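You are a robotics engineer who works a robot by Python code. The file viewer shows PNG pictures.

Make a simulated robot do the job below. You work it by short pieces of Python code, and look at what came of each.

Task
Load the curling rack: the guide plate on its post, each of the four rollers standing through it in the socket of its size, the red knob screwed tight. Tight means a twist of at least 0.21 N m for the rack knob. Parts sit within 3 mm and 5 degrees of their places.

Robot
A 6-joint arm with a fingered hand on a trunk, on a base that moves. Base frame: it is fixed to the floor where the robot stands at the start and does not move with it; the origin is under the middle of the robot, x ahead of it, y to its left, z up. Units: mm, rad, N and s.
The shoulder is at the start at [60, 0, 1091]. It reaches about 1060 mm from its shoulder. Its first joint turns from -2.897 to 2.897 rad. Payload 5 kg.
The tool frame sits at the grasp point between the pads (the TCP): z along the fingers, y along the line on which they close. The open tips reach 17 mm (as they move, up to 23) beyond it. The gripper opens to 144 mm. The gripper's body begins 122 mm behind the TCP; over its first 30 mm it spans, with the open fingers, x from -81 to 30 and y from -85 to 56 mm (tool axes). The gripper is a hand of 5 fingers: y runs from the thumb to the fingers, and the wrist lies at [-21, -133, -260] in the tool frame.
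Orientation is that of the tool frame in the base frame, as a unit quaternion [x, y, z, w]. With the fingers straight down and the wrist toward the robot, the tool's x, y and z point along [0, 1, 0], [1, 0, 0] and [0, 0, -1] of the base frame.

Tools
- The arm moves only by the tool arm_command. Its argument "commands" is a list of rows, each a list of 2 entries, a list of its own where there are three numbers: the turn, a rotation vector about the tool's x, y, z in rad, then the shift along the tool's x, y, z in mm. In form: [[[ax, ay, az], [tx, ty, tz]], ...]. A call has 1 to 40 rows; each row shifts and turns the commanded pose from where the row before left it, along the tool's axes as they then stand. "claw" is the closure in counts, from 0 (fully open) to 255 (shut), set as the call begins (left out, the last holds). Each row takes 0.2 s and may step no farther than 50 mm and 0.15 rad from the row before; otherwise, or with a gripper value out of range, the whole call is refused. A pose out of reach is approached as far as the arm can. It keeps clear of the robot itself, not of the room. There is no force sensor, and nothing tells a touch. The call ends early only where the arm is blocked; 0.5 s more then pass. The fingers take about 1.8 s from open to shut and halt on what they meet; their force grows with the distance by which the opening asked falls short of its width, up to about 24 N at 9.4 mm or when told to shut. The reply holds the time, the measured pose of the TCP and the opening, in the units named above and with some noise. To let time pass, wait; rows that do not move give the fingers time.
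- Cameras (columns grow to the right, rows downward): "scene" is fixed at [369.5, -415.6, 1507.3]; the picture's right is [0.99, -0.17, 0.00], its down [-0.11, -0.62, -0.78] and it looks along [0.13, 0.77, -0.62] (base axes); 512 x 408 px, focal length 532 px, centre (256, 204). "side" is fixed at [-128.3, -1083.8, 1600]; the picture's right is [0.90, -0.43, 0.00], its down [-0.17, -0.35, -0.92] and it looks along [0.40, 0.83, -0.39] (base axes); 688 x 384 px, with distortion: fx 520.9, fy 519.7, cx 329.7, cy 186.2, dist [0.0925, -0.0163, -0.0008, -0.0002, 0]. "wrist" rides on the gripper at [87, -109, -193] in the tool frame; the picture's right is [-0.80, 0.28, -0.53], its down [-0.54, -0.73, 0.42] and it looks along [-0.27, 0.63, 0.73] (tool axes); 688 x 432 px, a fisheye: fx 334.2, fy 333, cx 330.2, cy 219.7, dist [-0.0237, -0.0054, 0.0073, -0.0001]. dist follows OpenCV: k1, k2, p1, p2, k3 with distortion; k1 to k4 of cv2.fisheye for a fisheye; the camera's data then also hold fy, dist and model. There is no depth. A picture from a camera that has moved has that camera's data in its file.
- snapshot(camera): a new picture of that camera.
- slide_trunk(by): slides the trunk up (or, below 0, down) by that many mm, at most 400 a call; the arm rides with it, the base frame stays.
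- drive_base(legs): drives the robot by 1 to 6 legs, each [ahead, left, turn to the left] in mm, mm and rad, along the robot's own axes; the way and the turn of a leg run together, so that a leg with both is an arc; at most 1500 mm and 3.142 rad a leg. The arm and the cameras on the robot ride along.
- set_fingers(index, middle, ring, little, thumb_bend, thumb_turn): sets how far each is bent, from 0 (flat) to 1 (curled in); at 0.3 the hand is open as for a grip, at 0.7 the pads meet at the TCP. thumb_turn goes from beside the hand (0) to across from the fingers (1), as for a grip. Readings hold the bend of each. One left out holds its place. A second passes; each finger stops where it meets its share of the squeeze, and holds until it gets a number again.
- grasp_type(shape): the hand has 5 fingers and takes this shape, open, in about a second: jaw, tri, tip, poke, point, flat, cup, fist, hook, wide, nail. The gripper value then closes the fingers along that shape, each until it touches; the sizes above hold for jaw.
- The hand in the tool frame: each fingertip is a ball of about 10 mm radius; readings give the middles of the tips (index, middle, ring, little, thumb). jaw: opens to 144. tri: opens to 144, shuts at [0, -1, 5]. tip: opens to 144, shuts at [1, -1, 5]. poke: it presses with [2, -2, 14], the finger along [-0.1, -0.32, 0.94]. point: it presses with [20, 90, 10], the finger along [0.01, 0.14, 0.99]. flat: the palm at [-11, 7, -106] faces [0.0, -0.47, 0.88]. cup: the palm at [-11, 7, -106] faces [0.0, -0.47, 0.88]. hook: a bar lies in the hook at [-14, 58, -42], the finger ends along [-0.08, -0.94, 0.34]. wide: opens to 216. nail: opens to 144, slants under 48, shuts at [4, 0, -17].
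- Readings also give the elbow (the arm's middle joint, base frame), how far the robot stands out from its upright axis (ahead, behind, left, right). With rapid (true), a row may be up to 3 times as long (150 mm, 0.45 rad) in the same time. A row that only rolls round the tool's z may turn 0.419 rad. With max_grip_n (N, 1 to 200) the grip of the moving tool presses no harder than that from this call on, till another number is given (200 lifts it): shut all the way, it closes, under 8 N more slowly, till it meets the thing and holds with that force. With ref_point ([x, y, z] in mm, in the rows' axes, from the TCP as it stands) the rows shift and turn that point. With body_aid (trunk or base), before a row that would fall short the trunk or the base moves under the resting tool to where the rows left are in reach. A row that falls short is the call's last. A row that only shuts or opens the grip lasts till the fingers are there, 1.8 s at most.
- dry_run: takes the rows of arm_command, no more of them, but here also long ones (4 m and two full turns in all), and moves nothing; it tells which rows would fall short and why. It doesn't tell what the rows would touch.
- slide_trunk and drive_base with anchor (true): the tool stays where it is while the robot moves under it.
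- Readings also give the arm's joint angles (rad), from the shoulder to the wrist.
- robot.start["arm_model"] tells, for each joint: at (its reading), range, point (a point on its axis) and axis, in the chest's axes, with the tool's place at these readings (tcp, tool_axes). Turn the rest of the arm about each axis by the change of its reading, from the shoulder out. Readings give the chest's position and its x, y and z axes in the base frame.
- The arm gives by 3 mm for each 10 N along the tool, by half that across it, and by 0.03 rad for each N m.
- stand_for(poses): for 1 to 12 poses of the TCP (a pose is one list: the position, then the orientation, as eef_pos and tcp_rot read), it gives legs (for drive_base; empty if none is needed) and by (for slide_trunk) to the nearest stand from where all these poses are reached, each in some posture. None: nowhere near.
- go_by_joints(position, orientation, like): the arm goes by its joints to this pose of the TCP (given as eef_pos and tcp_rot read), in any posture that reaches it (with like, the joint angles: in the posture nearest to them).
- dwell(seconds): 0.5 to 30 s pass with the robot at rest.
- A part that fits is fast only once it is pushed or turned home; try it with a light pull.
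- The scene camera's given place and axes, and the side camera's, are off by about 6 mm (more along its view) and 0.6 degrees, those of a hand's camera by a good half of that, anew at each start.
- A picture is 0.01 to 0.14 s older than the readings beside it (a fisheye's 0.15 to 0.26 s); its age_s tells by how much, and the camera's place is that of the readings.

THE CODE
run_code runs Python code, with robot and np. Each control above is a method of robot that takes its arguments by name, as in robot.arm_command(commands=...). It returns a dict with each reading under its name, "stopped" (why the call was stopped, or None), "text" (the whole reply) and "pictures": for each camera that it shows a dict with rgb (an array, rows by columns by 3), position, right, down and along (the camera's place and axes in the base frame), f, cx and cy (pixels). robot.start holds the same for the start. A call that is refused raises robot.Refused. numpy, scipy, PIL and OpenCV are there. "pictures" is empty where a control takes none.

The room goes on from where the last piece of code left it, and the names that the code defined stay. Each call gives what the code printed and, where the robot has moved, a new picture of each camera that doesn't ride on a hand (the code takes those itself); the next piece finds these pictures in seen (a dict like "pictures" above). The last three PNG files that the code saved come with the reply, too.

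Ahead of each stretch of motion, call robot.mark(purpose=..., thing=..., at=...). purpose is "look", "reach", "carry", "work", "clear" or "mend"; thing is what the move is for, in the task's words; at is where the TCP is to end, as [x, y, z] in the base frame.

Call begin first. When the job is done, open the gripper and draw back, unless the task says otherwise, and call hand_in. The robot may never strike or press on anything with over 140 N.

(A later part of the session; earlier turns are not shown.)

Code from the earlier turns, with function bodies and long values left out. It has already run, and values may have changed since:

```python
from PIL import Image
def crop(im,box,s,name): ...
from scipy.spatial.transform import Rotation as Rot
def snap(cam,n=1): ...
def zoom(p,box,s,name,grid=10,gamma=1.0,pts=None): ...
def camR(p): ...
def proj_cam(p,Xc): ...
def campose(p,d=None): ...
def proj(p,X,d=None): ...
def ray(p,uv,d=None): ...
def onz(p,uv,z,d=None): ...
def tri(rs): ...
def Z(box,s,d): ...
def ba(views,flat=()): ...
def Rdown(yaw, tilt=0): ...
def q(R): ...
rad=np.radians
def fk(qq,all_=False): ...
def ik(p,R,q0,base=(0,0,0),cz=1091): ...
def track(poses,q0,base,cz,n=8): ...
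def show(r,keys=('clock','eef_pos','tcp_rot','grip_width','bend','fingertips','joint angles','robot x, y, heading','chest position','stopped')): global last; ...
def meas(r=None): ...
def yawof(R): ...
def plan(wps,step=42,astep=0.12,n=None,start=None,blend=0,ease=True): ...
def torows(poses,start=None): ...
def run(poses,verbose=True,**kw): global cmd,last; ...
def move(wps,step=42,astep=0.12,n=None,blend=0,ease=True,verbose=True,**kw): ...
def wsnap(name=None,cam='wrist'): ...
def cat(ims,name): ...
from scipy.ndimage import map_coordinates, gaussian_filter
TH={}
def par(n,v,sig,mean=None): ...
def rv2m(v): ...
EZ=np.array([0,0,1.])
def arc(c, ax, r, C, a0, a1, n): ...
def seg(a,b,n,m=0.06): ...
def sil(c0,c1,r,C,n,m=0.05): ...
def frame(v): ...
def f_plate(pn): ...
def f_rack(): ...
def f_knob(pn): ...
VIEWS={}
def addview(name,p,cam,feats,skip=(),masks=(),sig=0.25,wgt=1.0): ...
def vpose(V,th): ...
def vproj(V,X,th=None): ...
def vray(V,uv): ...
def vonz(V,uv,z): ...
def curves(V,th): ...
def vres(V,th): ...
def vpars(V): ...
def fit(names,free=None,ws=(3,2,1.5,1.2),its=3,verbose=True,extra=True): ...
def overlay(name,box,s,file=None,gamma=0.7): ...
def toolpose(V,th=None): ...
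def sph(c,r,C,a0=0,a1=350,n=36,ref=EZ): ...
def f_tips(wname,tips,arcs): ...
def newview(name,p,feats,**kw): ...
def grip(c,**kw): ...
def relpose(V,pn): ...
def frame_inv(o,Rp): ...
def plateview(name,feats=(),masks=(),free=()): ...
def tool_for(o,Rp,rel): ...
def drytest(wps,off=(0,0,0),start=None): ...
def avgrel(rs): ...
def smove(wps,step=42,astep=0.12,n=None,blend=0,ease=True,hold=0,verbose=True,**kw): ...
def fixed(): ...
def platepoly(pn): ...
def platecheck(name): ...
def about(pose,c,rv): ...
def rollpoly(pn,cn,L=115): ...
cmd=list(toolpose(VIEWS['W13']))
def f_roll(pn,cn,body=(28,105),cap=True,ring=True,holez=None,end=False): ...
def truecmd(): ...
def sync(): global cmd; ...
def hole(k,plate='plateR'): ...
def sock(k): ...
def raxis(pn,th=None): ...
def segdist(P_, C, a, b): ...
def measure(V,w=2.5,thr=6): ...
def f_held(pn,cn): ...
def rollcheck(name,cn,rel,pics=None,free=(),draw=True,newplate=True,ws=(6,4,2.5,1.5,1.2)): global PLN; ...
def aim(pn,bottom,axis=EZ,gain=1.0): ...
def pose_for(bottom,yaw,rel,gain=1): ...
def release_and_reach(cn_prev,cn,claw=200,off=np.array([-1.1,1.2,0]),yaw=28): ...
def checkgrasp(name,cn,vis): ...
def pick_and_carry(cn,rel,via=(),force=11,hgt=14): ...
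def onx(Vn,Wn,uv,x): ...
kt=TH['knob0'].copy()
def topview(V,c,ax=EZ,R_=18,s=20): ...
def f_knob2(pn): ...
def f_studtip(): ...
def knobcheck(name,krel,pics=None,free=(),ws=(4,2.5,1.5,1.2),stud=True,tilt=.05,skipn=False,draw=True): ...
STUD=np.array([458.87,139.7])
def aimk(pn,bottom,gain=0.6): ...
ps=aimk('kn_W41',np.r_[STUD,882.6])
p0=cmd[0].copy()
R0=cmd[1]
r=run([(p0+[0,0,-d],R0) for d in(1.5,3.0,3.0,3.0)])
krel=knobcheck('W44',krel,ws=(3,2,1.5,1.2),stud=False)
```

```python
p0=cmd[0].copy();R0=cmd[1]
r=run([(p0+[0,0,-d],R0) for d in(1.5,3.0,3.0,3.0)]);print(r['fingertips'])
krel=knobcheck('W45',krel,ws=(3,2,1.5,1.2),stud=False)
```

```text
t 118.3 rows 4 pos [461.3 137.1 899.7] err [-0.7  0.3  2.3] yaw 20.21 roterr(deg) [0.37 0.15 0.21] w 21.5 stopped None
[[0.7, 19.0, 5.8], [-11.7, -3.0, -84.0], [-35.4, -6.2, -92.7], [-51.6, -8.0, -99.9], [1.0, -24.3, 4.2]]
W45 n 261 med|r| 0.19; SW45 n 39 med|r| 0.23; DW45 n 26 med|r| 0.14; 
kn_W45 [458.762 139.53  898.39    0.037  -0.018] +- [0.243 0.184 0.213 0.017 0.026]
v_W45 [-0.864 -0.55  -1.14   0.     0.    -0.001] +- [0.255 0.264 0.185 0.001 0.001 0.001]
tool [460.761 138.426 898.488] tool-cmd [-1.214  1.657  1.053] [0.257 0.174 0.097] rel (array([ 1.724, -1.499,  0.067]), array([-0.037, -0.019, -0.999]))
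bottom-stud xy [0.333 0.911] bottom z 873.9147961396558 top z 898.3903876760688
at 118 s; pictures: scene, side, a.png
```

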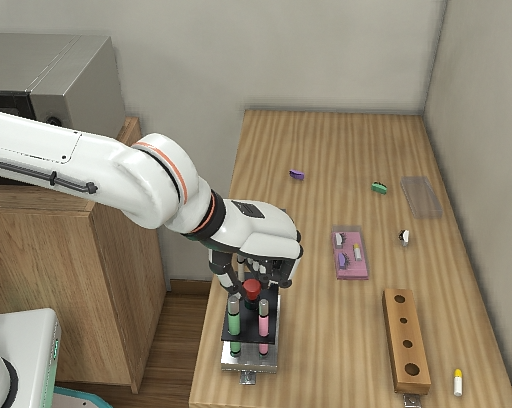

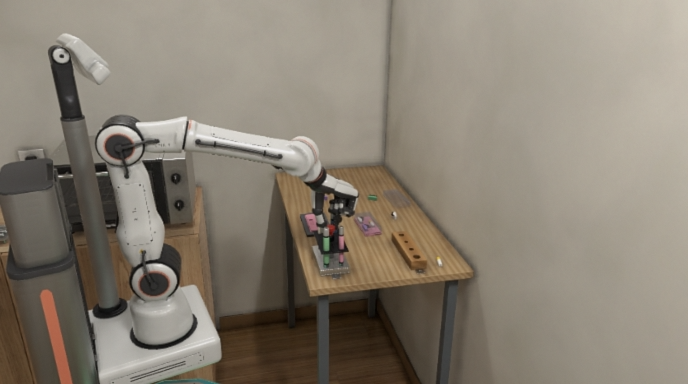

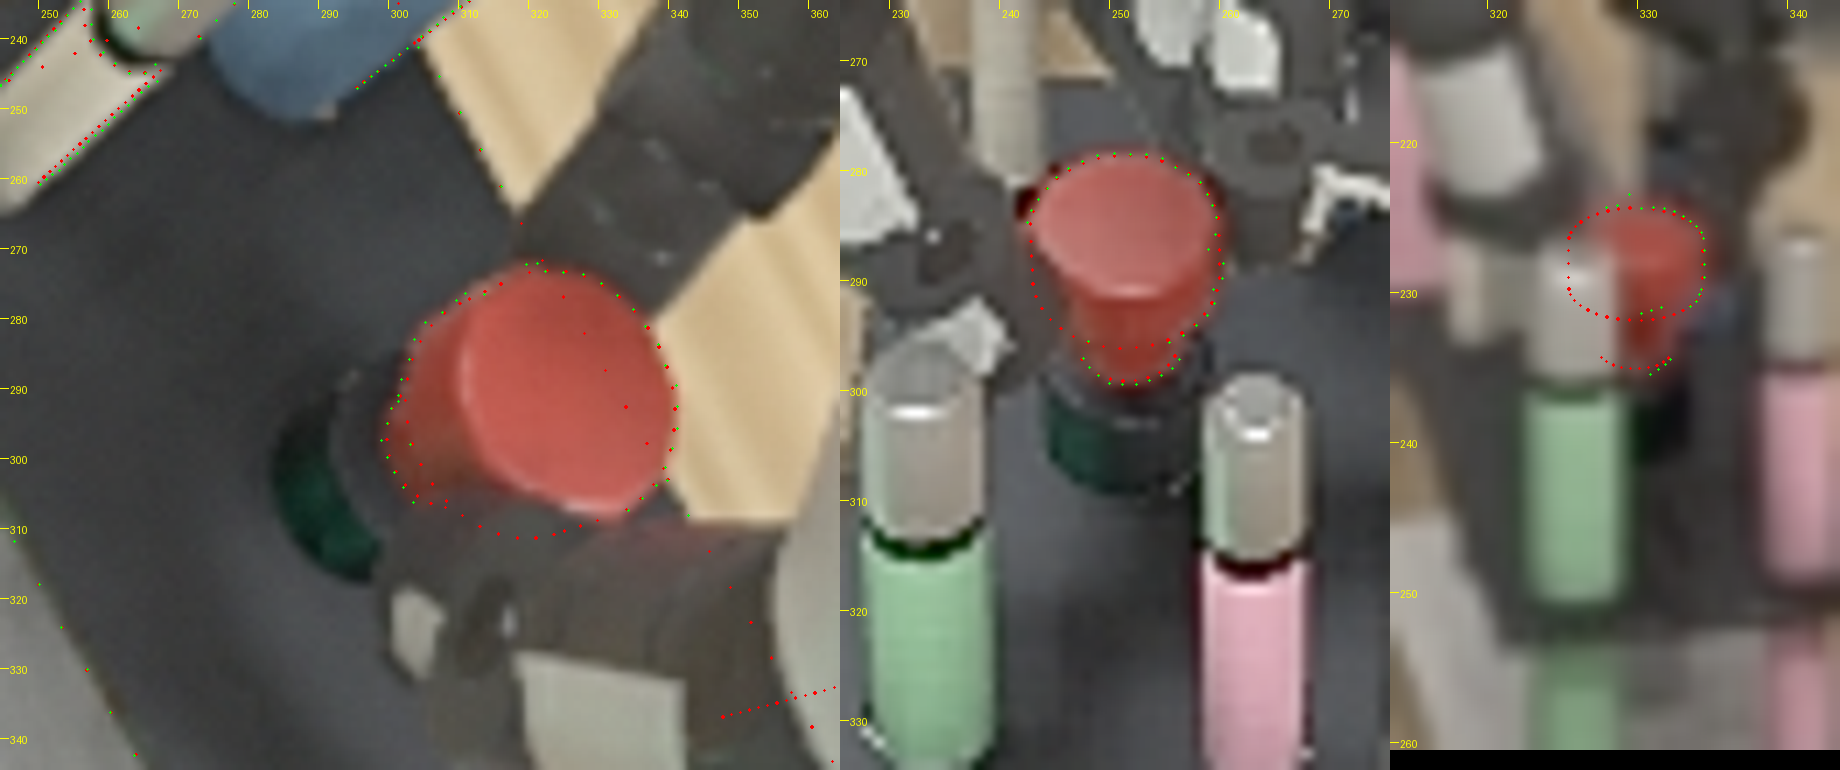

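```python
robot.mark(purpose='work',thing='red knob',at=[459,139.5,895])
def turnposes(c,deg,dz,stepdeg=8.3,start=None,ease=True):
    st=start or cmd; n=int(np.ceil(abs(deg)/stepdeg+(1 if ease else 0))); w=np.ones(n)
    if ease: w[0]=w[-1]=0.5
    s=np.cumsum(w)/w.sum(); out=[]
    for x in s:
        p,R=about(st,np.r_[c[:2],st[0][2]],[0,0,rad(deg)*x]); out.append((p+[0,0,dz*x],R))
    return out
c=cmd[0]+cmd[1]@[1.55,-0.7,0]
poses=turnposes(c,-77,-0.3);poses+=[poses[-1]]
print(robot.dry_run(commands=torows(poses))['text'].split('\n')[0])
r=run(poses);print(r['fingertips'],r['joint angles'])
krel=knobcheck('W46',krel,ws=(3,2,1.5,1.2),stud=False,tilt=0.01)
Image.fromarray(VIEWS['W46']['p']['rgb']).crop((200,130,480,400)).resize((1120,1080),Image.BICUBIC).save('b.png')
```

```text
every row is in reach
t 121.0 rows 12 pos [460.6 135.3 898.5] err [ 0.7 -1.3  1.4] yaw -57.22 roterr(deg) [-0.31 -0.29 -0.22] w 21.7 stopped None
[[1.1, 17.4, 5.9], [-11.7, -3.0, -84.0], [-35.4, -6.2, -92.7], [-51.6, -8.0, -99.9], [0.2, -23.5, 3.4]] [-0.202, -0.117, 0.0, 1.953, -1.068, 1.351, 1.063]
W46 n 244 med|r| 0.32; SW46 n 28 med|r| 0.38; DW46 n 28 med|r| 0.26; 
kn_W46 [458.676 139.628 898.006  -0.013  -0.041] +- [0.148 0.221 0.221 0.009 0.009]
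v_W46 [ 0.546  0.378 -1.57   0.003 -0.    -0.003] +- [0.241 0.237 0.253 0.001 0.001 0.001]
tool [459.025 137.712 897.964] tool-cmd [-0.844  1.157  0.829] [-0.146 -0.311 -0.02 ] rel (array([ 0.749, -1.796, -0.081]), array([-0.038, -0.016, -0.999]))
bottom-stud xy [ 0.821 -0.214] bottom z 873.5327767126888 top z 898.0063517520556
at 121 s; pictures: scene, side, a.png, b.png
```

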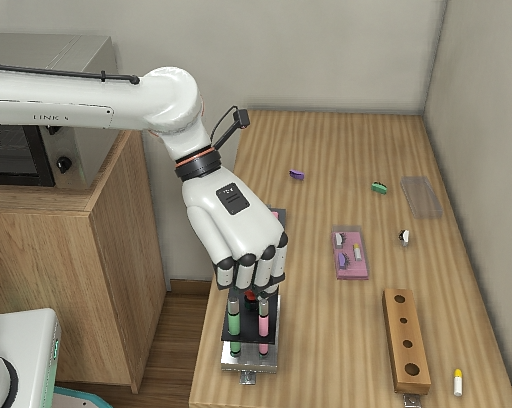

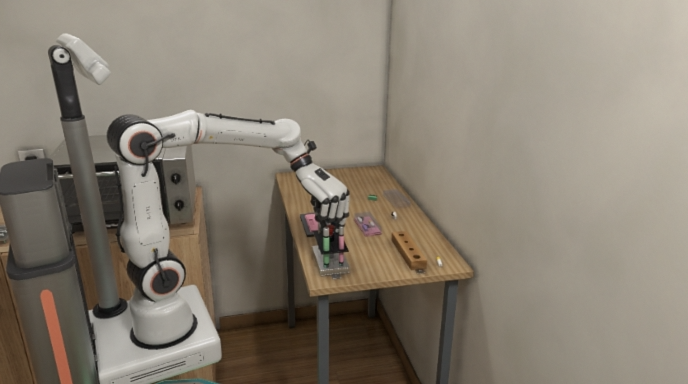

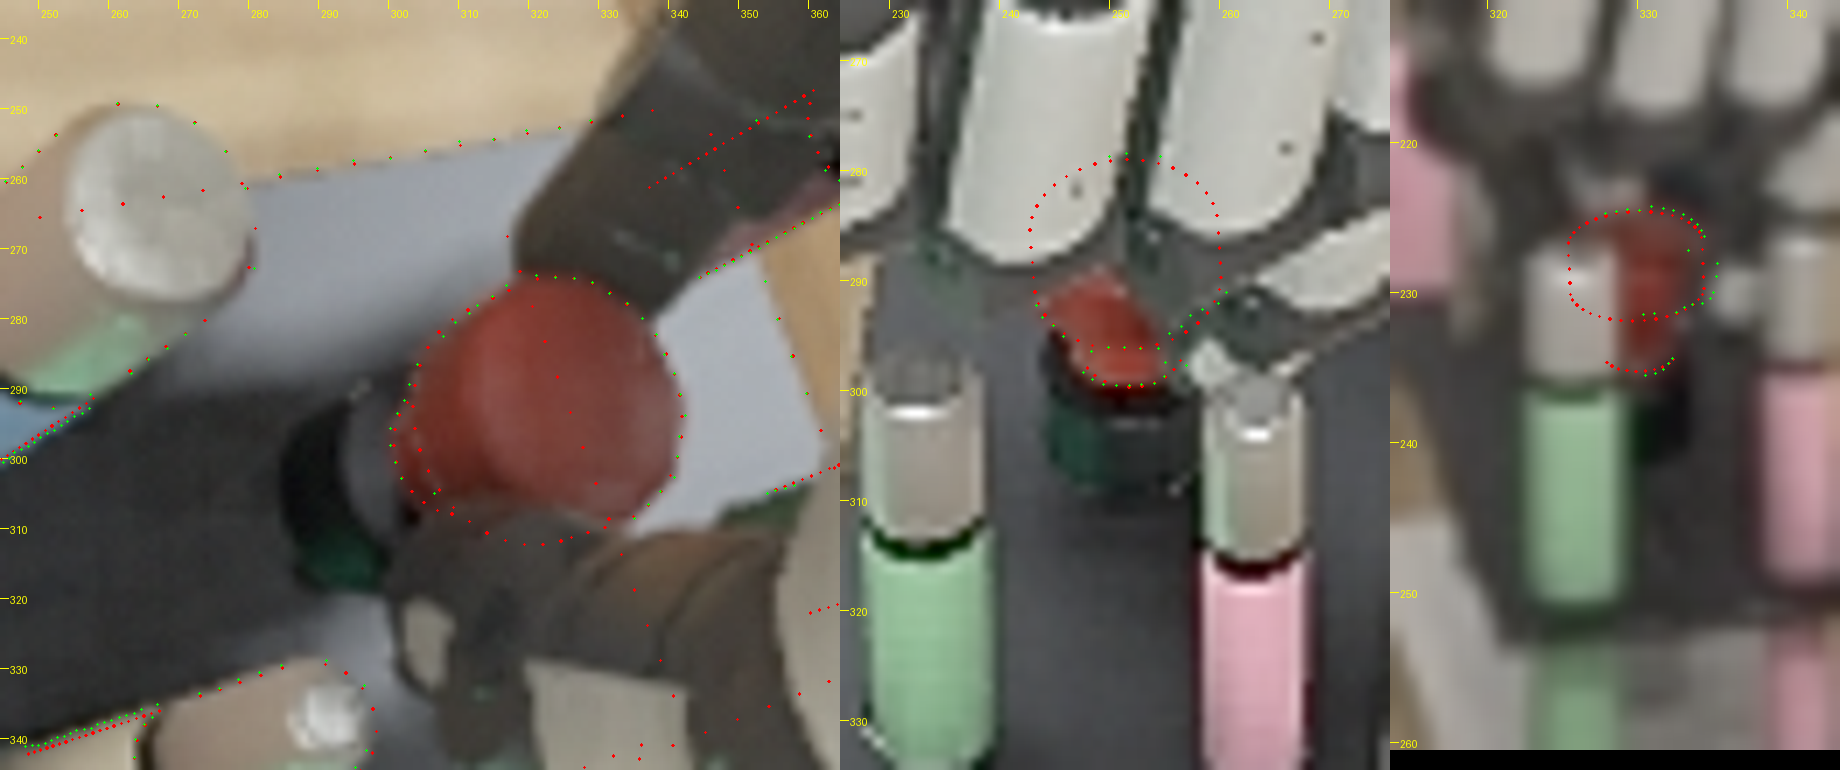

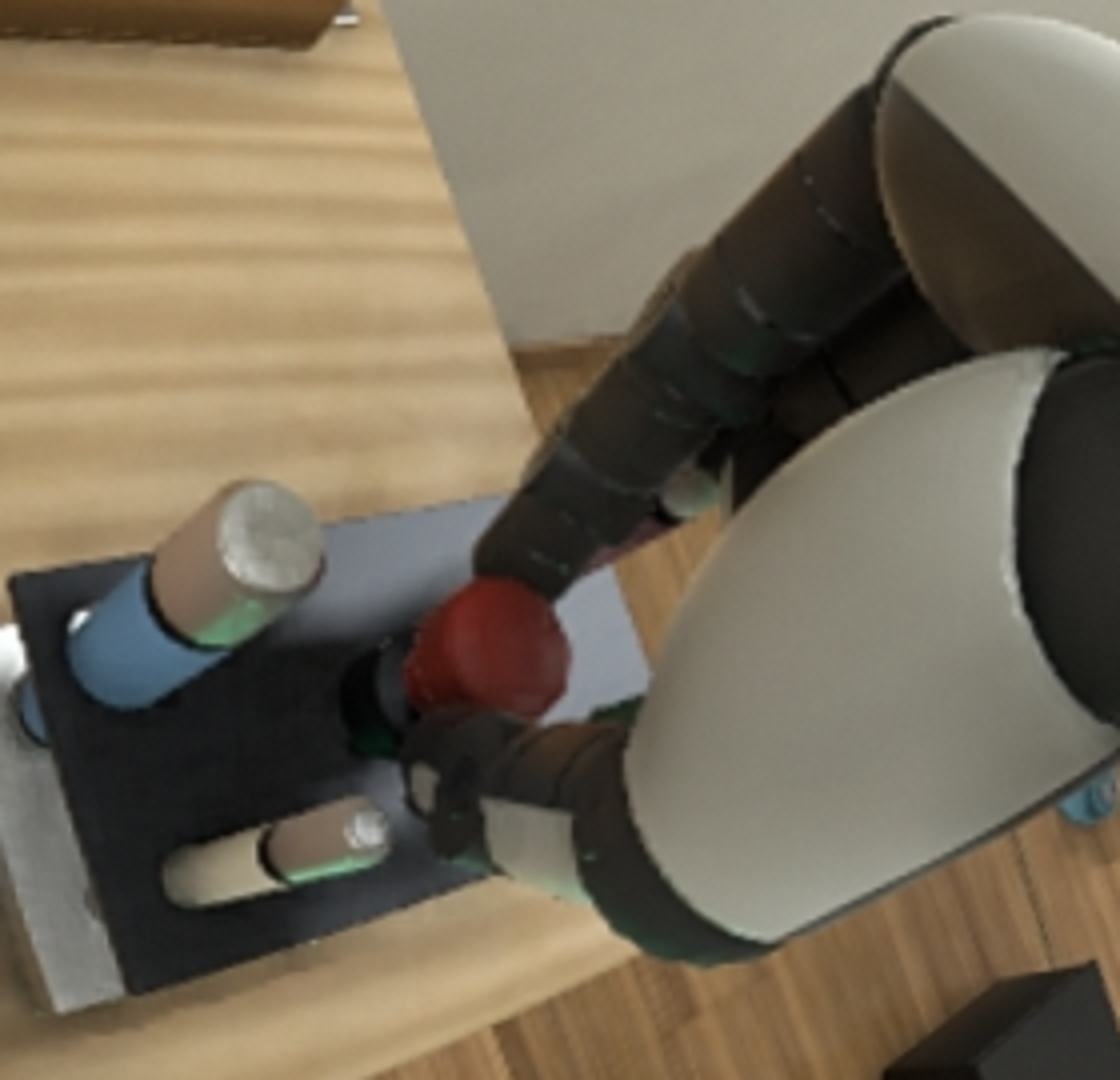

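```python
sync();print(cmd[0],yawof(cmd[1]))
CC=np.array([460.05,138.3]);KREF=np.array([0.6,-1.0,0.])
Y0,Y1=20.,-58.
def kpose(yaw,z):
    R=Rdown(rad(yaw)); return np.r_[CC,z]-R@KREF,R
def rollrows(deg,n,ease=True):
    w=np.ones(n)
    if ease: w[0]=w[-1]=0.6
    return [[[0,0,float(-rad(deg)*x)],[0,0,0]] for x in w/w.sum()]
def runrows(rows,**kw):
    global cmd,last
    r=robot.arm_command(commands=rows,ref_point=KREF.tolist(),**kw); last=r
    p,R=cmd; c=p+R@KREF
    for rv,t in rows: c=c+R@np.array(t,float); R=R@rv2m(np.array(rv,float))
    cmd=[c-R@KREF,R]; pm,Rm=meas(r)
    print('t',r['clock'],'pos err',(pm-cmd[0]).round(1),'yaw %.1f'%yawof(Rm),'roterr',np.degrees(Rot.from_matrix(Rm@R.T).as_rotvec()).round(2),'w',r['grip_width'],'tips',r['fingertips'][0],r['fingertips'][4],r['stopped'] or '', 'SHORT' if 'out of reach' in r['text'] else '')
    return r
ZR=[[0,0,0],[0,0,0]]
def torow(pose):
    p,R=cmd; c=p+R@KREF; c2=pose[0]+pose[1]@KREF
    return [Rot.from_matrix(R.T@pose[1]).as_rotvec().tolist(),(R.T@(c2-c)).tolist()]
def back(z,y0=None,claw=190):
    y0=Y0 if y0 is None else y0; y=yawof(cmd[1])
    return runrows([ZR,torow(kpose(y+4,z))]+rollrows(y0-y-4,5)+[ZR],claw=claw)
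r=back(897.6)
print(truecmd()[0],cmd[0])
krel=knobcheck('W47',(np.array([0.6,-1,0.]),np.array([0,0,-1.])),ws=(3,2,1.5,1.2),stud=False,tilt=0.01)
```

```text
[459.659 136.576 896.956] -57.02695398413959
t 124.1 pos err [ 0.2 -0.6  0.8] yaw 20.4 roterr [-0.23 -0.12  0.36] w 37.1 tips [-0.2, 29.4, 6.0] [-0.3, -29.1, 4.2]  
[461.264 138.063 898.12 ] [461.195 138.078 897.6  ]
W47 n 269 med|r| 0.30; SW47 n 39 med|r| 0.20; DW47 n 29 med|r| 0.19; 
kn_W47 [459.103 139.881 898.227  -0.004  -0.001] +- [0.175 0.135 0.204 0.009 0.01 ]
v_W47 [-1.219 -0.626 -0.133 -0.001  0.002  0.001] +- [0.267 0.272 0.19  0.001 0.001 0.001]
tool [460.578 138.664 898.663] tool-cmd [-0.617  0.586  1.063] [-0.352 -0.036  0.152] rel (array([ 1.653, -0.965,  0.427]), array([-0.002, -0.001, -1.   ]))
bottom-stud xy [0.261 0.264] bottom z 873.7308037431487 top z 898.2269792699932
at 124 s; pictures: scene, side, a.png
```

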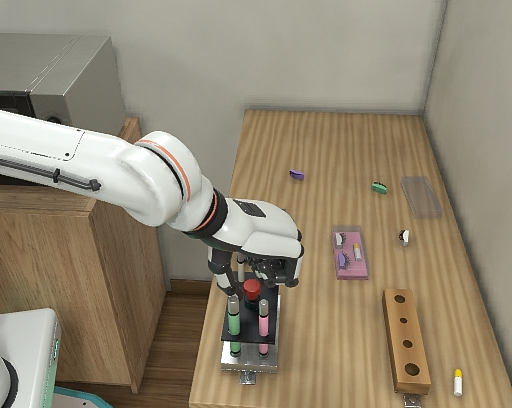

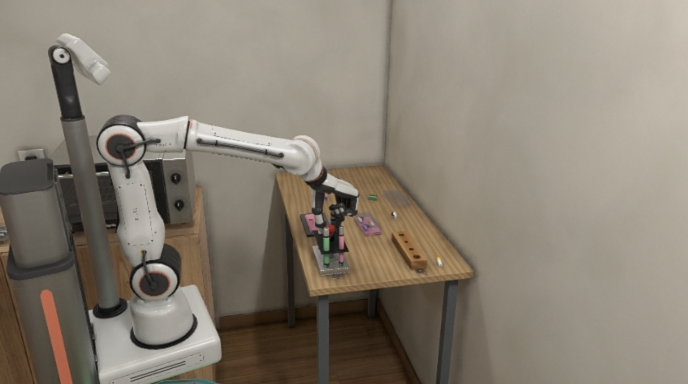

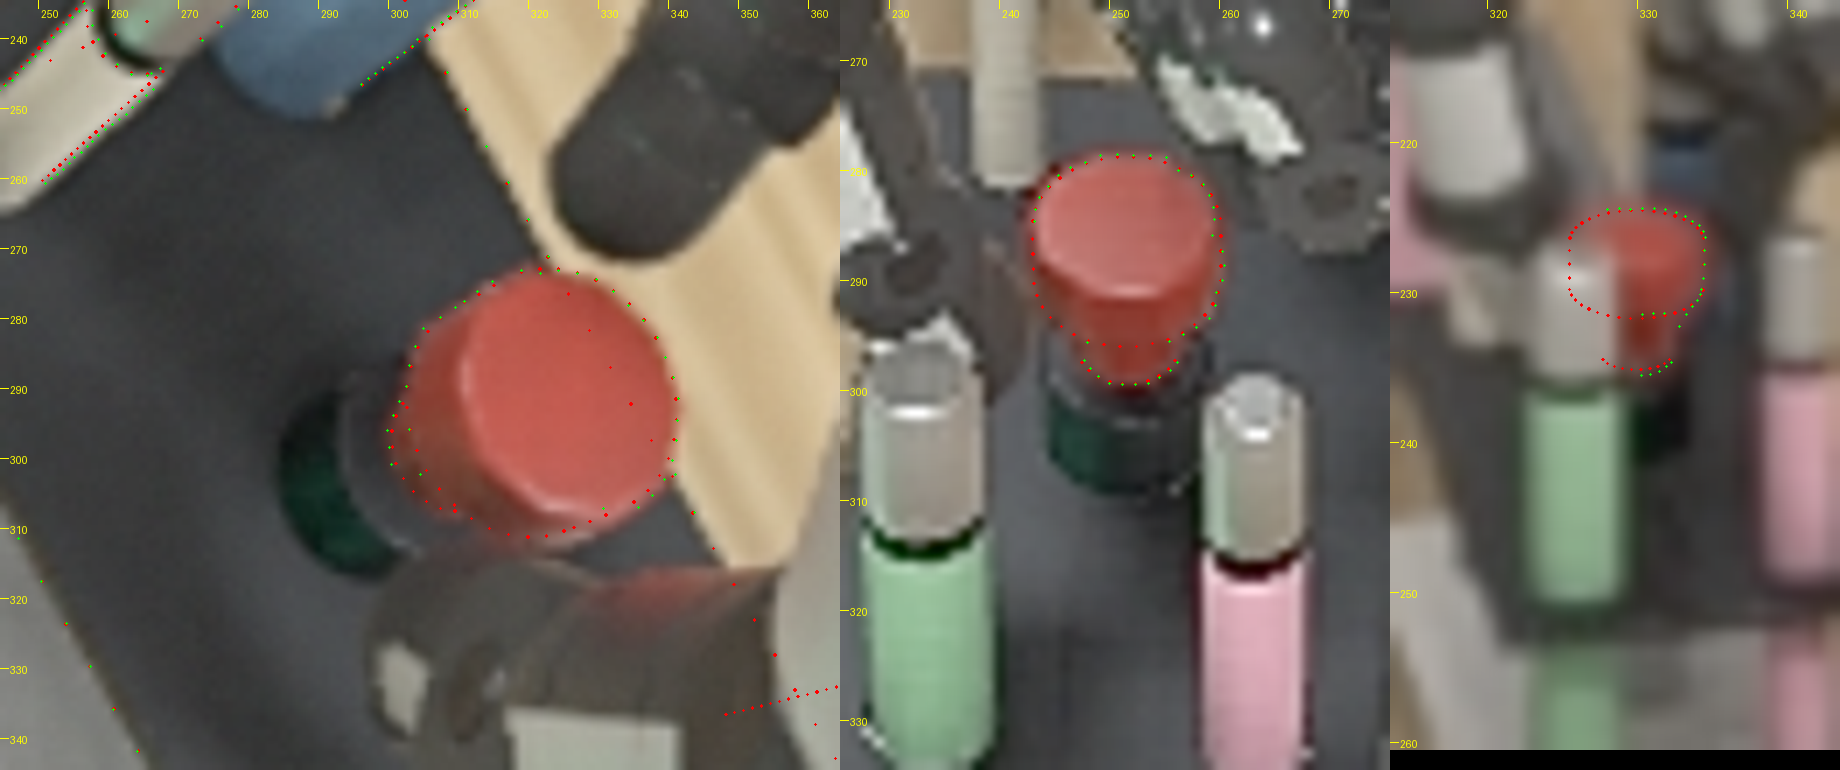

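```python
def profile(V,c,span=95,z=None):
    C=vpose(V,TH)[1]; a0=np.arctan2(c[1]-C[1],c[0]-C[0]); an=a0+np.radians(np.arange(-span,span+.1,1.5)); rr=np.arange(10,16.5,0.05)
    P_=c+np.stack([np.cos(an)[:,None]*rr,np.sin(an)[:,None]*rr,0*an[:,None]*rr],-1)
    u=vproj(V,P_.reshape(-1,3)).reshape(len(an),len(rr),2); im=V['p']['rgb'].astype(float)
    S_=np.stack([map_coordinates(im[...,k],[u[...,1],u[...,0]],order=3) for k in range(3)],-1)
    inn=S_[:,15:30].mean(1);out=S_[:,-35:-15].mean(1);d=inn-out
    al=((S_-out[:,None])*d[:,None]).sum(2)/(d*d).sum(1)[:,None]
    return an,rr[0]+np.clip(al[:,30:-35],-0.2,1.2).sum(1)*0.05+30*0.05
def lobes(V,c,n=10,span=95):
    an,r_=profile(V,c,span); A=np.c_[np.ones_like(an),np.cos(an),np.sin(an),np.cos(2*an),np.sin(2*an),np.cos(n*an),np.sin(n*an)]; w=np.ones(len(an))
    for i in range(6):
        x=np.linalg.lstsq(A*w[:,None],r_*w,rcond=None)[0]; e=r_-A@x; w=1/np.sqrt(1+(e/0.15)**2)
    return np.hypot(*x[-2:]),np.degrees(np.arctan2(x[-1],x[-2]))/n,np.median(abs(e))
for nm,c in (('W38',kt),('W37',kt),('W3',kt),('W47',TH['kn_W47'][:3]),('W45',TH['kn_W45'][:3]),('W46',TH['kn_W46'][:3]),('W43',TH['kn_W43'][:3])):
    print(nm,[ (n,round(lobes(VIEWS[nm],c,n)[0],2)) for n in range(6,15)],np.round(lobes(VIEWS[nm],c,10),2),'yaw %.1f'%yawof(toolpose(VIEWS[nm])[1]))
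```

```text
W38 [(6, np.float64(0.04)), (7, np.float64(0.08)), (8, np.float64(0.03)), (9, np.float64(0.14)), (10, np.float64(0.19)), (11, np.float64(0.09)), (12, np.float64(0.06)), (13, np.float64(0.05)), (14, np.float64(0.03))] [0.19 1.98 0.06] yaw 30.0
W37 [(6, np.float64(0.1)), (7, np.float64(0.17)), (8, np.float64(0.09)), (9, np.float64(0.21)), (10, np.float64(0.19)), (11, np.float64(0.12)), (12, np.float64(0.04)), (13, np.float64(0.08)), (14, np.float64(0.08))] [ 0.19 -0.04  0.06] yaw 29.9
W3 [(6, np.float64(0.04)), (7, np.float64(0.09)), (8, np.float64(0.03)), (9, np.float64(0.09)), (10, np.float64(0.12)), (11, np.float64(0.05)), (12, np.float64(0.02)), (13, np.float64(0.03)), (14, np.float64(0.05))] [0.12 1.55 0.05] yaw 0.2
W47 [(6, np.float64(0.07)), (7, np.float64(0.09)), (8, np.float64(0.22)), (9, np.float64(0.07)), (10, np.float64(0.16)), (11, np.float64(0.16)), (12, np.float64(0.14)), (13, np.float64(0.08)), (14, np.float64(0.06))] [  0.16 -13.87   0.06] yaw 20.2
W45 [(6, np.float64(0.09)), (7, np.float64(0.1)), (8, np.float64(0.08)), (9, np.float64(0.1)), (10, np.float64(0.18)), (11, np.float64(0.12)), (12, np.float64(0.06)), (13, np.float64(0.05)), (14, np.float64(0.04))] [ 0.18 -9.07  0.06] yaw 20.1
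W46 [(6, np.float64(0.1)), (7, np.float64(0.11)), (8, np.float64(0.18)), (9, np.float64(0.23)), (10, np.float64(0.17)), (11, np.float64(0.04)), (12, np.float64(0.11)), (13, np.float64(0.05)), (14, np.float64(0.07))] [ 0.17 -9.92  0.08] yaw -57.0
W43 [(6, np.float64(0.12)), (7, np.float64(0.11)), (8, np.float64(0.09)), (9, np.float64(0.14)), (10, np.float64(0.21)), (11, np.float64(0.13)), (12, np.float64(0.04)), (13, np.float64(0.05)), (14, np.float64(0.03))] [ 0.21 -6.43  0.07] yaw 20.0
at 124 s; pictures: none, as the robot has not moved
```

```python
import io,contextlib
Y0,Y1=20.5,-58.5
HIST=[]
def kmeas(name):
    with contextlib.redirect_stdout(io.StringIO()):
        p_=KZ[0]-cmd[0][2]-0.5
        rel=knobcheck(name,(np.array([0.8,-1,-p_]),np.array([0,0,-1.])),ws=(2.5,1.5,1.2),stud=False,tilt=0.003,draw=False)
    o=TH['kn_'+name][:3]; a,ph,e=lobes(VIEWS[name],o); p,R=toolpose(VIEWS[name])
    print('  ',name,'top',o.round(2),'phase %.1f amp %.2f'%(ph,a),'rel',rel[0].round(1),'yaw-cmd %.2f'%(yawof(R)-yawof(cmd[1])))
    return o,ph
def stroke(deg,force=12,dz=-0.4,n=7,hold=1):
    rows=[ZR,[[0,0,0],[0,0,-dz]]]+rollrows(-deg,n)+[ZR]*hold
    return runrows(rows,claw=255,max_grip_n=force)
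wrap=lambda x:(x+18)%36-18
KZ=[898.2];PH=[-13.9];k=48
for i in range(3):
    d=yawof(cmd[1])-Y1
    stroke(d)
    back(KZ[0]-0.4-0.6)
    o,ph=kmeas('W%d'%k);k+=1
    res=wrap(ph-(PH[0]-d));print('   dz %.2f, lag behind the hand (mod 36) %.1f'%(o[2]-KZ[0],res));KZ[0]=o[2];PH[0]=ph;HIST.append((o[2],ph,res))
    if abs(res)>9: break
nm='W%d'%(k-1)
cat([overlay(nm,(245,235,365,345),7),overlay('S'+nm,(215,235,295,365),6)],'a.png')
```

```text
t 127.2 pos err [-0.7 -0.8  1.8] yaw -58.6 roterr [ 0.16 -0.55 -0.07] w 21.2 tips [0.5, 19.5, 6.8] [-0.8, -23.8, 4.1]  
t 130.3 pos err [ 0.2 -0.9  1.8] yaw 20.5 roterr [-0.35  0.1   0.02] w 36.9 tips [0.6, 28.5, 5.8] [-0.6, -29.7, 4.4]  
   W48 top [458.97 139.79 898.13] phase -12.4 amp 0.24 rel [ 1.4 -0.5 -1. ] yaw-cmd -0.38
   dz -0.07, lag behind the hand (mod 36) 8.0
t 133.1 pos err [0.9 1.1 0.9] yaw -58.8 roterr [ 0.12 -0.44 -0.29] w 22.5 tips [1.4, 18.9, 4.4] [-1.7, -23.8, 3.8]  
t 136.1 pos err [0.6 0.  0.6] yaw 20.5 roterr [-0.22 -0.12  0.02] w 37.9 tips [0.2, 27.5, 6.3] [-0.7, -30.2, 3.1]  
   W49 top [458.93 138.81 899.14] phase -12.1 amp 0.23 rel [ 1.6 -1.  -1.3] yaw-cmd 0.08
   dz 1.01, lag behind the hand (mod 36) 7.3
t 138.8 pos err [0.5 0.3 1.2] yaw -58.5 roterr [ 0.01 -0.47 -0.03] w 22.1 tips [0.5, 19.1, 6.2] [-0.5, -23.0, 3.8]  
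t 141.8 pos err [0.1 0.1 0.1] yaw 20.5 roterr [-0.64 -0.12 -0.04] w 39.0 tips [0.1, 28.5, 6.2] [0.5, -29.7, 3.7]  
   W50 top [459.27 140.68 896.78] phase -16.5 amp 0.28 rel [ 1.2 -1.3 -0.3] yaw-cmd -0.05
   dz -2.35, lag behind the hand (mod 36) 2.6
at 142 s; pictures: scene, side, a.png
```

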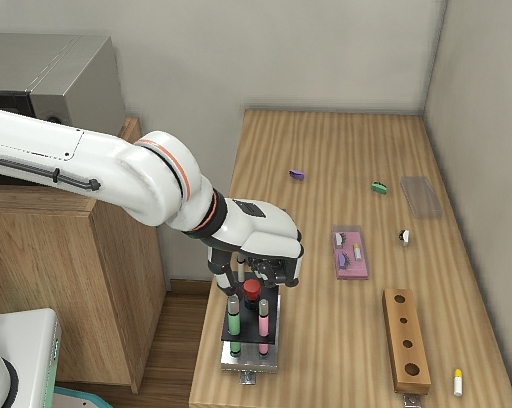

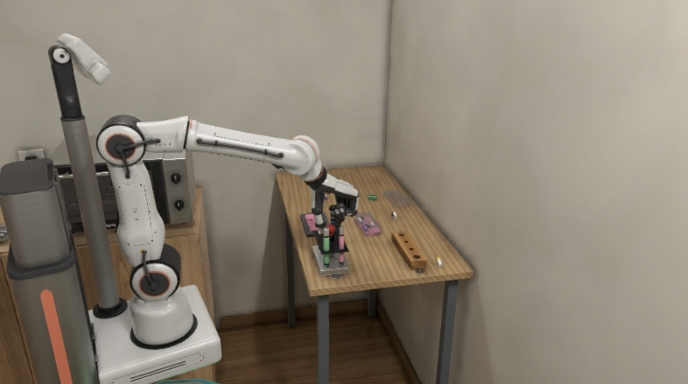

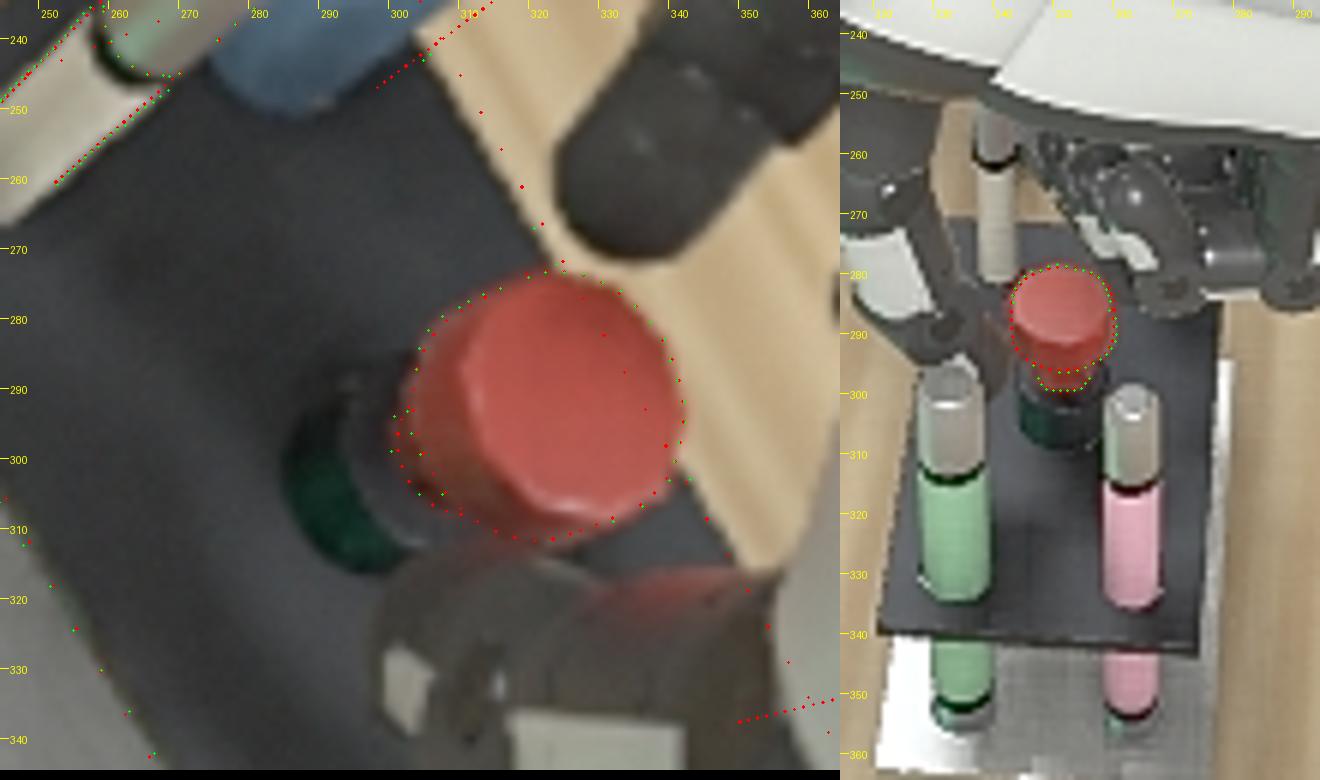

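```python
def kheight(S,z0=898.,nm='tmp'):
    par('kh',[458.95,139.7,z0,0,0],[.3,.001,5,1e-5,1e-5]);F=f_knob2('kh')
    addview(nm,S,'scene',[F],skip=['kf','ks']);VIEWS[nm]['masks']=[[(235,282),(245.5,282),(246.5,300),(235,300)]]
    fit([nm],free=['kh'],ws=(1.5,1.2,1.0),verbose=False,extra=False); z1=TH['kh'][2]
    im=S['rgb'][270:305,246:258].astype(float); red=np.clip(im[...,0]-im[...,1]-10,0,45)/45
    cy=(red.sum(1)*np.arange(270,305)).sum()/red.sum()
    return z1,cy,red.sum()
for n in range(43,51): print(n,np.round(kheight(VIEWS['SW%d'%n]['p']),2),'v',TH['v_W%d'%n])
cat([zoom(VIEWS['SW%d'%n]['p'],(238,273,266,313),12,None,gamma=0.7) for n in(45,47,48,49,50)],'a.png')
cat([zoom(VIEWS['W%d'%n]['p'],(280,262,348,322),6,None,gamma=0.7) for n in(47,48,49,50)],'b.png')
```

```text
43 [903.03 286.25 231.76] v [-0.476  0.111 -0.802 -0.001  0.001 -0.   ]
44 [899.4  287.77 229.47] v [-0.301 -1.453 -1.182 -0.    -0.     0.   ]
45 [898.48 288.31 230.87] v [-0.864 -0.55  -1.14   0.     0.    -0.   ]
46 [897.61 294.95  69.56] v [ 0.546  0.378 -1.57   0.003 -0.    -0.003]
47 [898.35 288.31 234.62] v [-1.219 -0.626 -0.133 -0.001  0.002  0.001]
48 [898.14 288.4  234.98] v [-0.748  0.196 -0.277 -0.003  0.002  0.007]
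49 [897.98 288.56 236.71] v [ 0.091  0.141 -0.339 -0.001 -0.     0.001]
50 [897.67 288.54 233.47] v [-0.642 -0.271 -0.01   0.    -0.     0.001]
at 142 s; pictures: a.png, b.png
```

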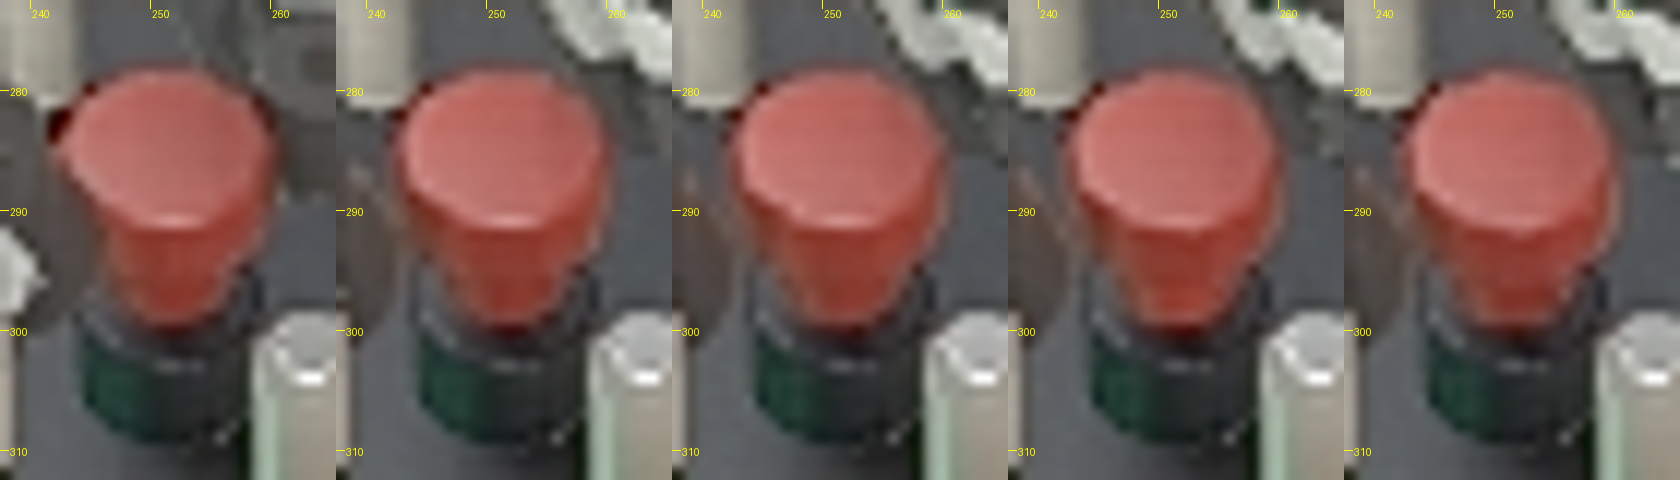

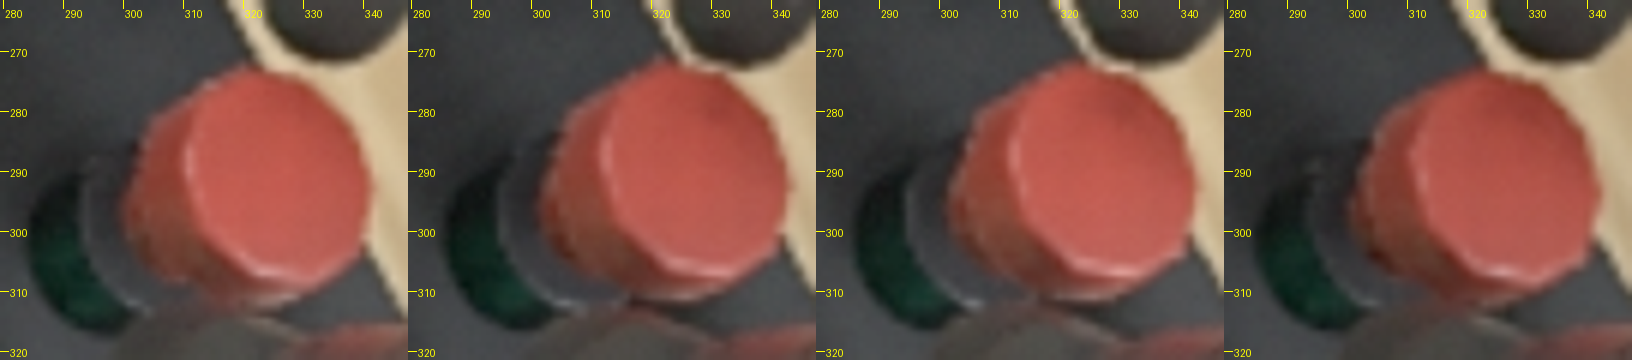

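```python
ZH=[898.35,898.14,897.98,897.67];KZ=[897.72];PICS={}
def cycle(force=12):
    global k
    d=yawof(cmd[1])-Y1
    r=stroke(d,force=force,dz=-0.2); We=wsnap()
    ti,tt=r['fingertips'][0],r['fingertips'][4]; ye=yawof(meas(r)[1])-yawof(cmd[1])
    back(KZ[0]-0.2-0.7)
    S=dict(robot.snapshot(camera='scene')['pictures']['scene']); W=wsnap(); PICS[k]=(We,W,S); k+=1
    z=kheight(S,KZ[0]-0.2)[0]; ZH.append(z); KZ[0]=0.5*(KZ[0]-0.2)+0.5*z
    print('   #%d knob top %.2f  tips dx %.1f yaw lag %.2f'%(k-1,z,ti[0]-tt[0],ye))
    return ti[0]-tt[0],ye,r
for i in range(6):
    dx,ye,r=cycle()
    if dx>4.5 or ye>0.6 or r['grip_width']<17 or r['stopped'] or ZH[-1]>ZH[-3]-0.08: print('pause');break
ks=sorted(PICS)[-6:]
cat([zoom(PICS[n][2],(238,273,266,313),10,None,gamma=0.7) for n in ks],'a.png')
cat([zoom(PICS[n][0],(280,250,352,335),4,None,gamma=0.7) for n in ks],'b.png')
```

```text
t 145.0 pos err [ 0.   0.1 -0.9] yaw -58.4 roterr [-0.08 -0.14  0.08] w 23.2 tips [2.1, 18.5, 5.5] [-1.1, -23.8, 3.5]  
t 148.1 pos err [ 0.1  0.6 -0.2] yaw 20.6 roterr [-0.16 -0.03  0.12] w 36.7 tips [-0.1, 29.0, 6.4] [-0.8, -29.1, 4.3]  
   #51 knob top 897.47  tips dx 3.2 yaw lag 0.08
t 150.9 pos err [ 0.1 -0.5  0.3] yaw -58.7 roterr [-0.16 -0.28 -0.18] w 19.9 tips [0.6, 18.5, 6.2] [-0.5, -23.5, 4.3]  
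t 154.0 pos err [ 0.9  0.8 -0.6] yaw 20.6 roterr [-0.54 -0.18  0.12] w 35.7 tips [0.0, 30.0, 6.2] [0.3, -30.1, 3.8]  
   #52 knob top 897.14  tips dx 1.1 yaw lag -0.18
t 156.9 pos err [-0.6  0.4  0.8] yaw -58.6 roterr [ 0.06 -0.22 -0.07] w 21.7 tips [2.0, 18.7, 5.3] [-2.1, -22.2, 4.4]  
t 160.1 pos err [-0.7 -0.6  0.6] yaw 20.5 roterr [-0.32 -0.06 -0.04] w 37.1 tips [0.2, 29.0, 6.2] [0.4, -29.9, 4.0]  
   #53 knob top 896.77  tips dx 4.1 yaw lag -0.07
t 163.6 pos err [-0.8 -0.1  0.2] yaw -58.4 roterr [ 0.03 -0.11  0.08] w 21.9 tips [1.2, 18.2, 5.8] [-0.1, -22.8, 3.2]  
t 166.5 pos err [ 0.6 -0.1 -0.8] yaw 20.5 roterr [-0.41  0.01  0.02] w 36.8 tips [0.1, 29.6, 6.8] [0.1, -28.8, 3.5]  
   #54 knob top 896.47  tips dx 1.3 yaw lag 0.08
t 169.4 pos err [-0.3 -1.4  0.4] yaw -58.4 roterr [-0.05 -0.25  0.08] w 20.7 tips [0.7, 18.8, 5.4] [-0.8, -24.2, 3.6]  
t 172.7 pos err [ 1.7  0.2 -0.2] yaw 20.5 roterr [-0.16 -0.03  0.02] w 38.2 tips [0.2, 28.7, 6.6] [-0.1, -30.0, 4.0]  
   #55 knob top 896.47  tips dx 1.5 yaw lag 0.08
t 175.8 pos err [-0.4 -0.1  0.1] yaw -58.7 roterr [-0.19 -0.17 -0.18] w 22.1 tips [-0.3, 19.1, 5.7] [-2.1, -23.5, 3.9]  
t 178.9 pos err [-0.4 -1.2  0.6] yaw 20.6 roterr [-0.41  0.01  0.12] w 35.5 tips [0.3, 28.6, 5.8] [0.0, -29.0, 4.0]  
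   #56 knob top 896.08  tips dx 1.8 yaw lag -0.18
at 179 s; pictures: scene, side, a.png, b.png
```

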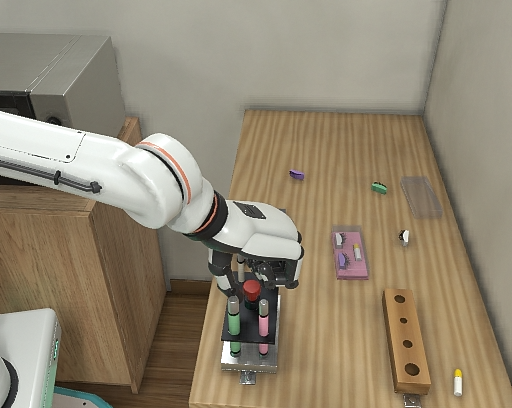

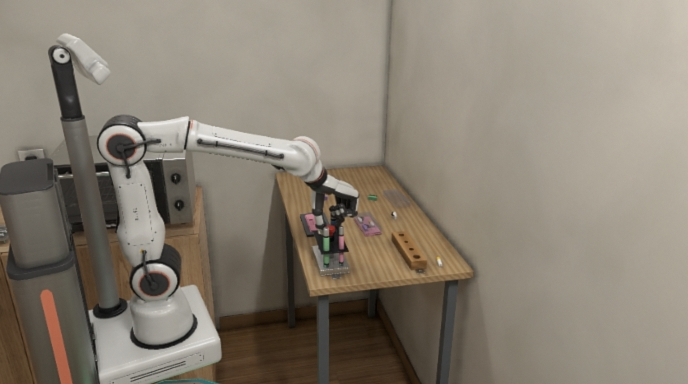

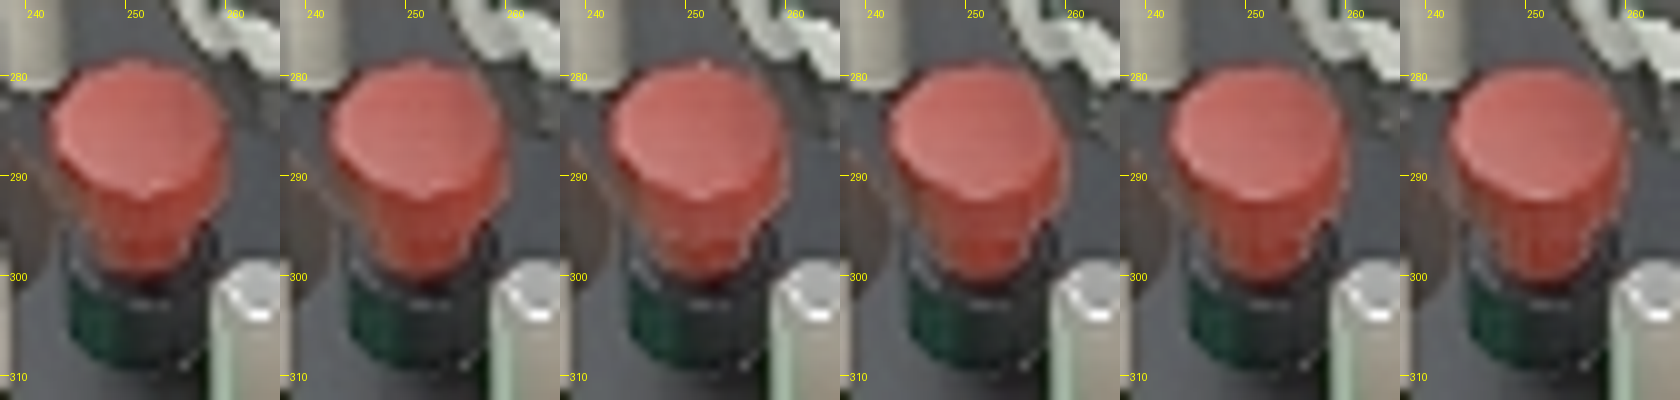

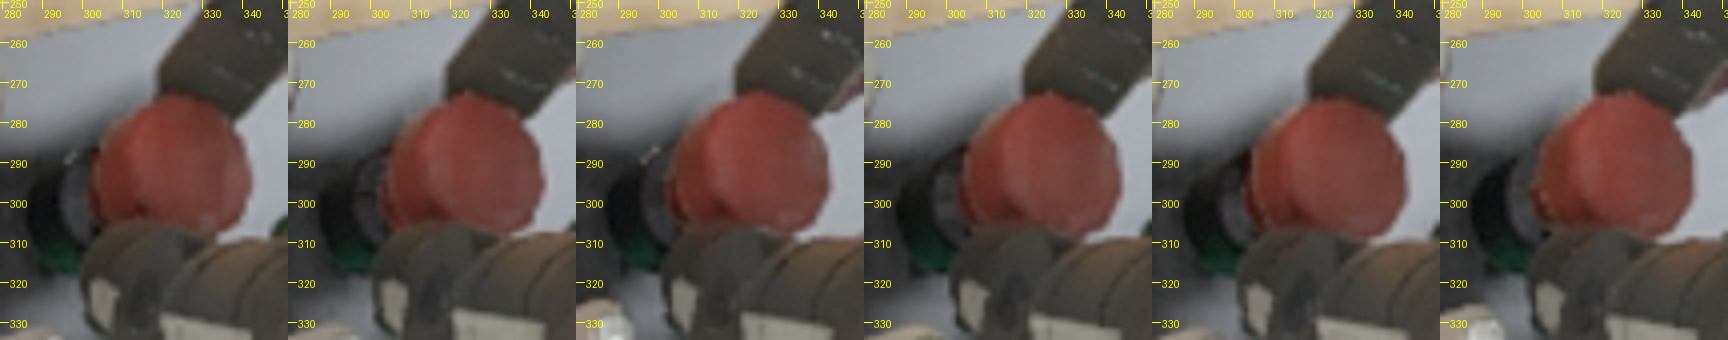

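```python
def phase(W,z,nm='tmpW'):
    newview(nm,W,[]); V=VIEWS[nm]; c=np.r_[458.95,139.7,z]
    for i in range(3):
        an,r_=profile(V,c); A=np.c_[np.cos(an),np.sin(an)]; x=np.linalg.lstsq(A,r_-13.0,rcond=None)[0]; c[:2]+=x
    a,ph,e=lobes(V,c); return round(ph,1),round(a,2)
print([(n,phase(PICS[n][0],z),phase(PICS[n][1],z)) for n,z in zip(sorted(PICS),ZH[4:])])
for i in range(5):
    dx,ye,r=cycle()
    print('   phase',phase(PICS[k-1][0],KZ[0]),phase(PICS[k-1][1],KZ[0]))
    if dx>4.8 or ye>0.35 or r['grip_width']<17 or r['stopped'] or ZH[-1]>ZH[-3]-0.12: print('pause');break
ks=sorted(PICS)[-6:]
cat([zoom(PICS[n][2],(238,273,266,313),10,None,gamma=0.7) for n in ks],'a.png')
cat([zoom(PICS[n][0],(280,250,352,335),4,None,gamma=0.7) for n in ks],'b.png')
```

```text
[(51, (np.float64(11.1), np.float64(0.22)), (np.float64(16.0), np.float64(0.28))), (52, (np.float64(6.8), np.float64(0.29)), (np.float64(10.0), np.float64(0.15))), (53, (np.float64(4.7), np.float64(0.25)), (np.float64(4.8), np.float64(0.19))), (54, (np.float64(5.4), np.float64(0.36)), (np.float64(5.2), np.float64(0.29))), (55, (np.float64(0.4), np.float64(0.26)), (np.float64(-1.0), np.float64(0.24))), (56, (np.float64(-1.4), np.float64(0.28)), (np.float64(-3.6), np.float64(0.33)))]
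t 181.6 pos err [-0.3 -1.1  1. ] yaw -58.4 roterr [ 0.03 -0.11  0.08] w 22.1 tips [1.4, 20.3, 6.4] [-1.1, -23.0, 4.2]  
t 184.7 pos err [ 0.4 -1.   1.9] yaw 20.5 roterr [-0.38 -0.15  0.02] w 35.8 tips [0.0, 29.0, 5.6] [0.7, -30.3, 4.9]  
   #57 knob top 895.93  tips dx 2.5 yaw lag 0.08
   phase (np.float64(-9.1), np.float64(0.24)) (np.float64(-7.3), np.float64(0.26))
t 188.1 pos err [-0.3  0.1  2. ] yaw -58.6 roterr [-0.05 -0.25 -0.07] w 18.2 tips [0.1, 19.0, 6.0] [-1.4, -22.9, 3.3]  
t 191.1 pos err [ 1.5  0.6 -0.1] yaw 20.7 roterr [-0.38 -0.15  0.18] w 37.8 tips [0.7, 28.7, 6.4] [-0.8, -30.7, 4.0]  
   #58 knob top 895.82  tips dx 1.5 yaw lag -0.07
   phase (np.float64(-7.1), np.float64(0.16)) (np.float64(-7.6), np.float64(0.25))
t 194.3 pos err [ 0.4 -0.  -1.3] yaw -58.6 roterr [-0.19 -0.17 -0.07] w 23.0 tips [0.8, 18.7, 5.0] [-1.0, -24.7, 4.0]  
t 197.3 pos err [-0.3  1.5  2.2] yaw 20.7 roterr [-0.48 -0.09  0.18] w 38.2 tips [0.3, 29.0, 5.8] [-0.6, -30.3, 3.5]  
   #59 knob top 895.62  tips dx 1.8 yaw lag -0.07
   phase (np.float64(-13.9), np.float64(0.24)) (np.float64(-7.1), np.float64(0.13))
t 200.6 pos err [0.  0.6 1.3] yaw -58.7 roterr [-0.16 -0.28 -0.18] w 20.9 tips [0.6, 18.6, 5.3] [-1.0, -22.4, 3.9]  
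t 203.7 pos err [ 1.2 -1.   0.1] yaw 20.5 roterr [-0.32 -0.06  0.02] w 38.7 tips [0.1, 29.6, 4.7] [-0.3, -29.8, 4.2]  
   #60 knob top 895.49  tips dx 1.6 yaw lag -0.18
   phase (np.float64(-13.5), np.float64(0.22)) (np.float64(-10.8), np.float64(0.12))
t 207.2 pos err [ 0.1 -0.5 -0.7] yaw -58.4 roterr [ 0.03 -0.11  0.08] w 21.5 tips [1.2, 19.3, 5.9] [-2.3, -24.3, 4.5]  
t 210.4 pos err [ 0.8 -0.6 -0.1] yaw 20.8 roterr [-0.25  0.04  0.28] w 36.3 tips [-0.3, 29.1, 5.9] [0.2, -30.4, 3.8]  
   #61 knob top 895.28  tips dx 3.5 yaw lag 0.08
   phase (np.float64(-15.8), np.float64(0.24)) (np.float64(16.5), np.float64(0.18))
at 210 s; pictures: scene, side, a.png, b.png
```

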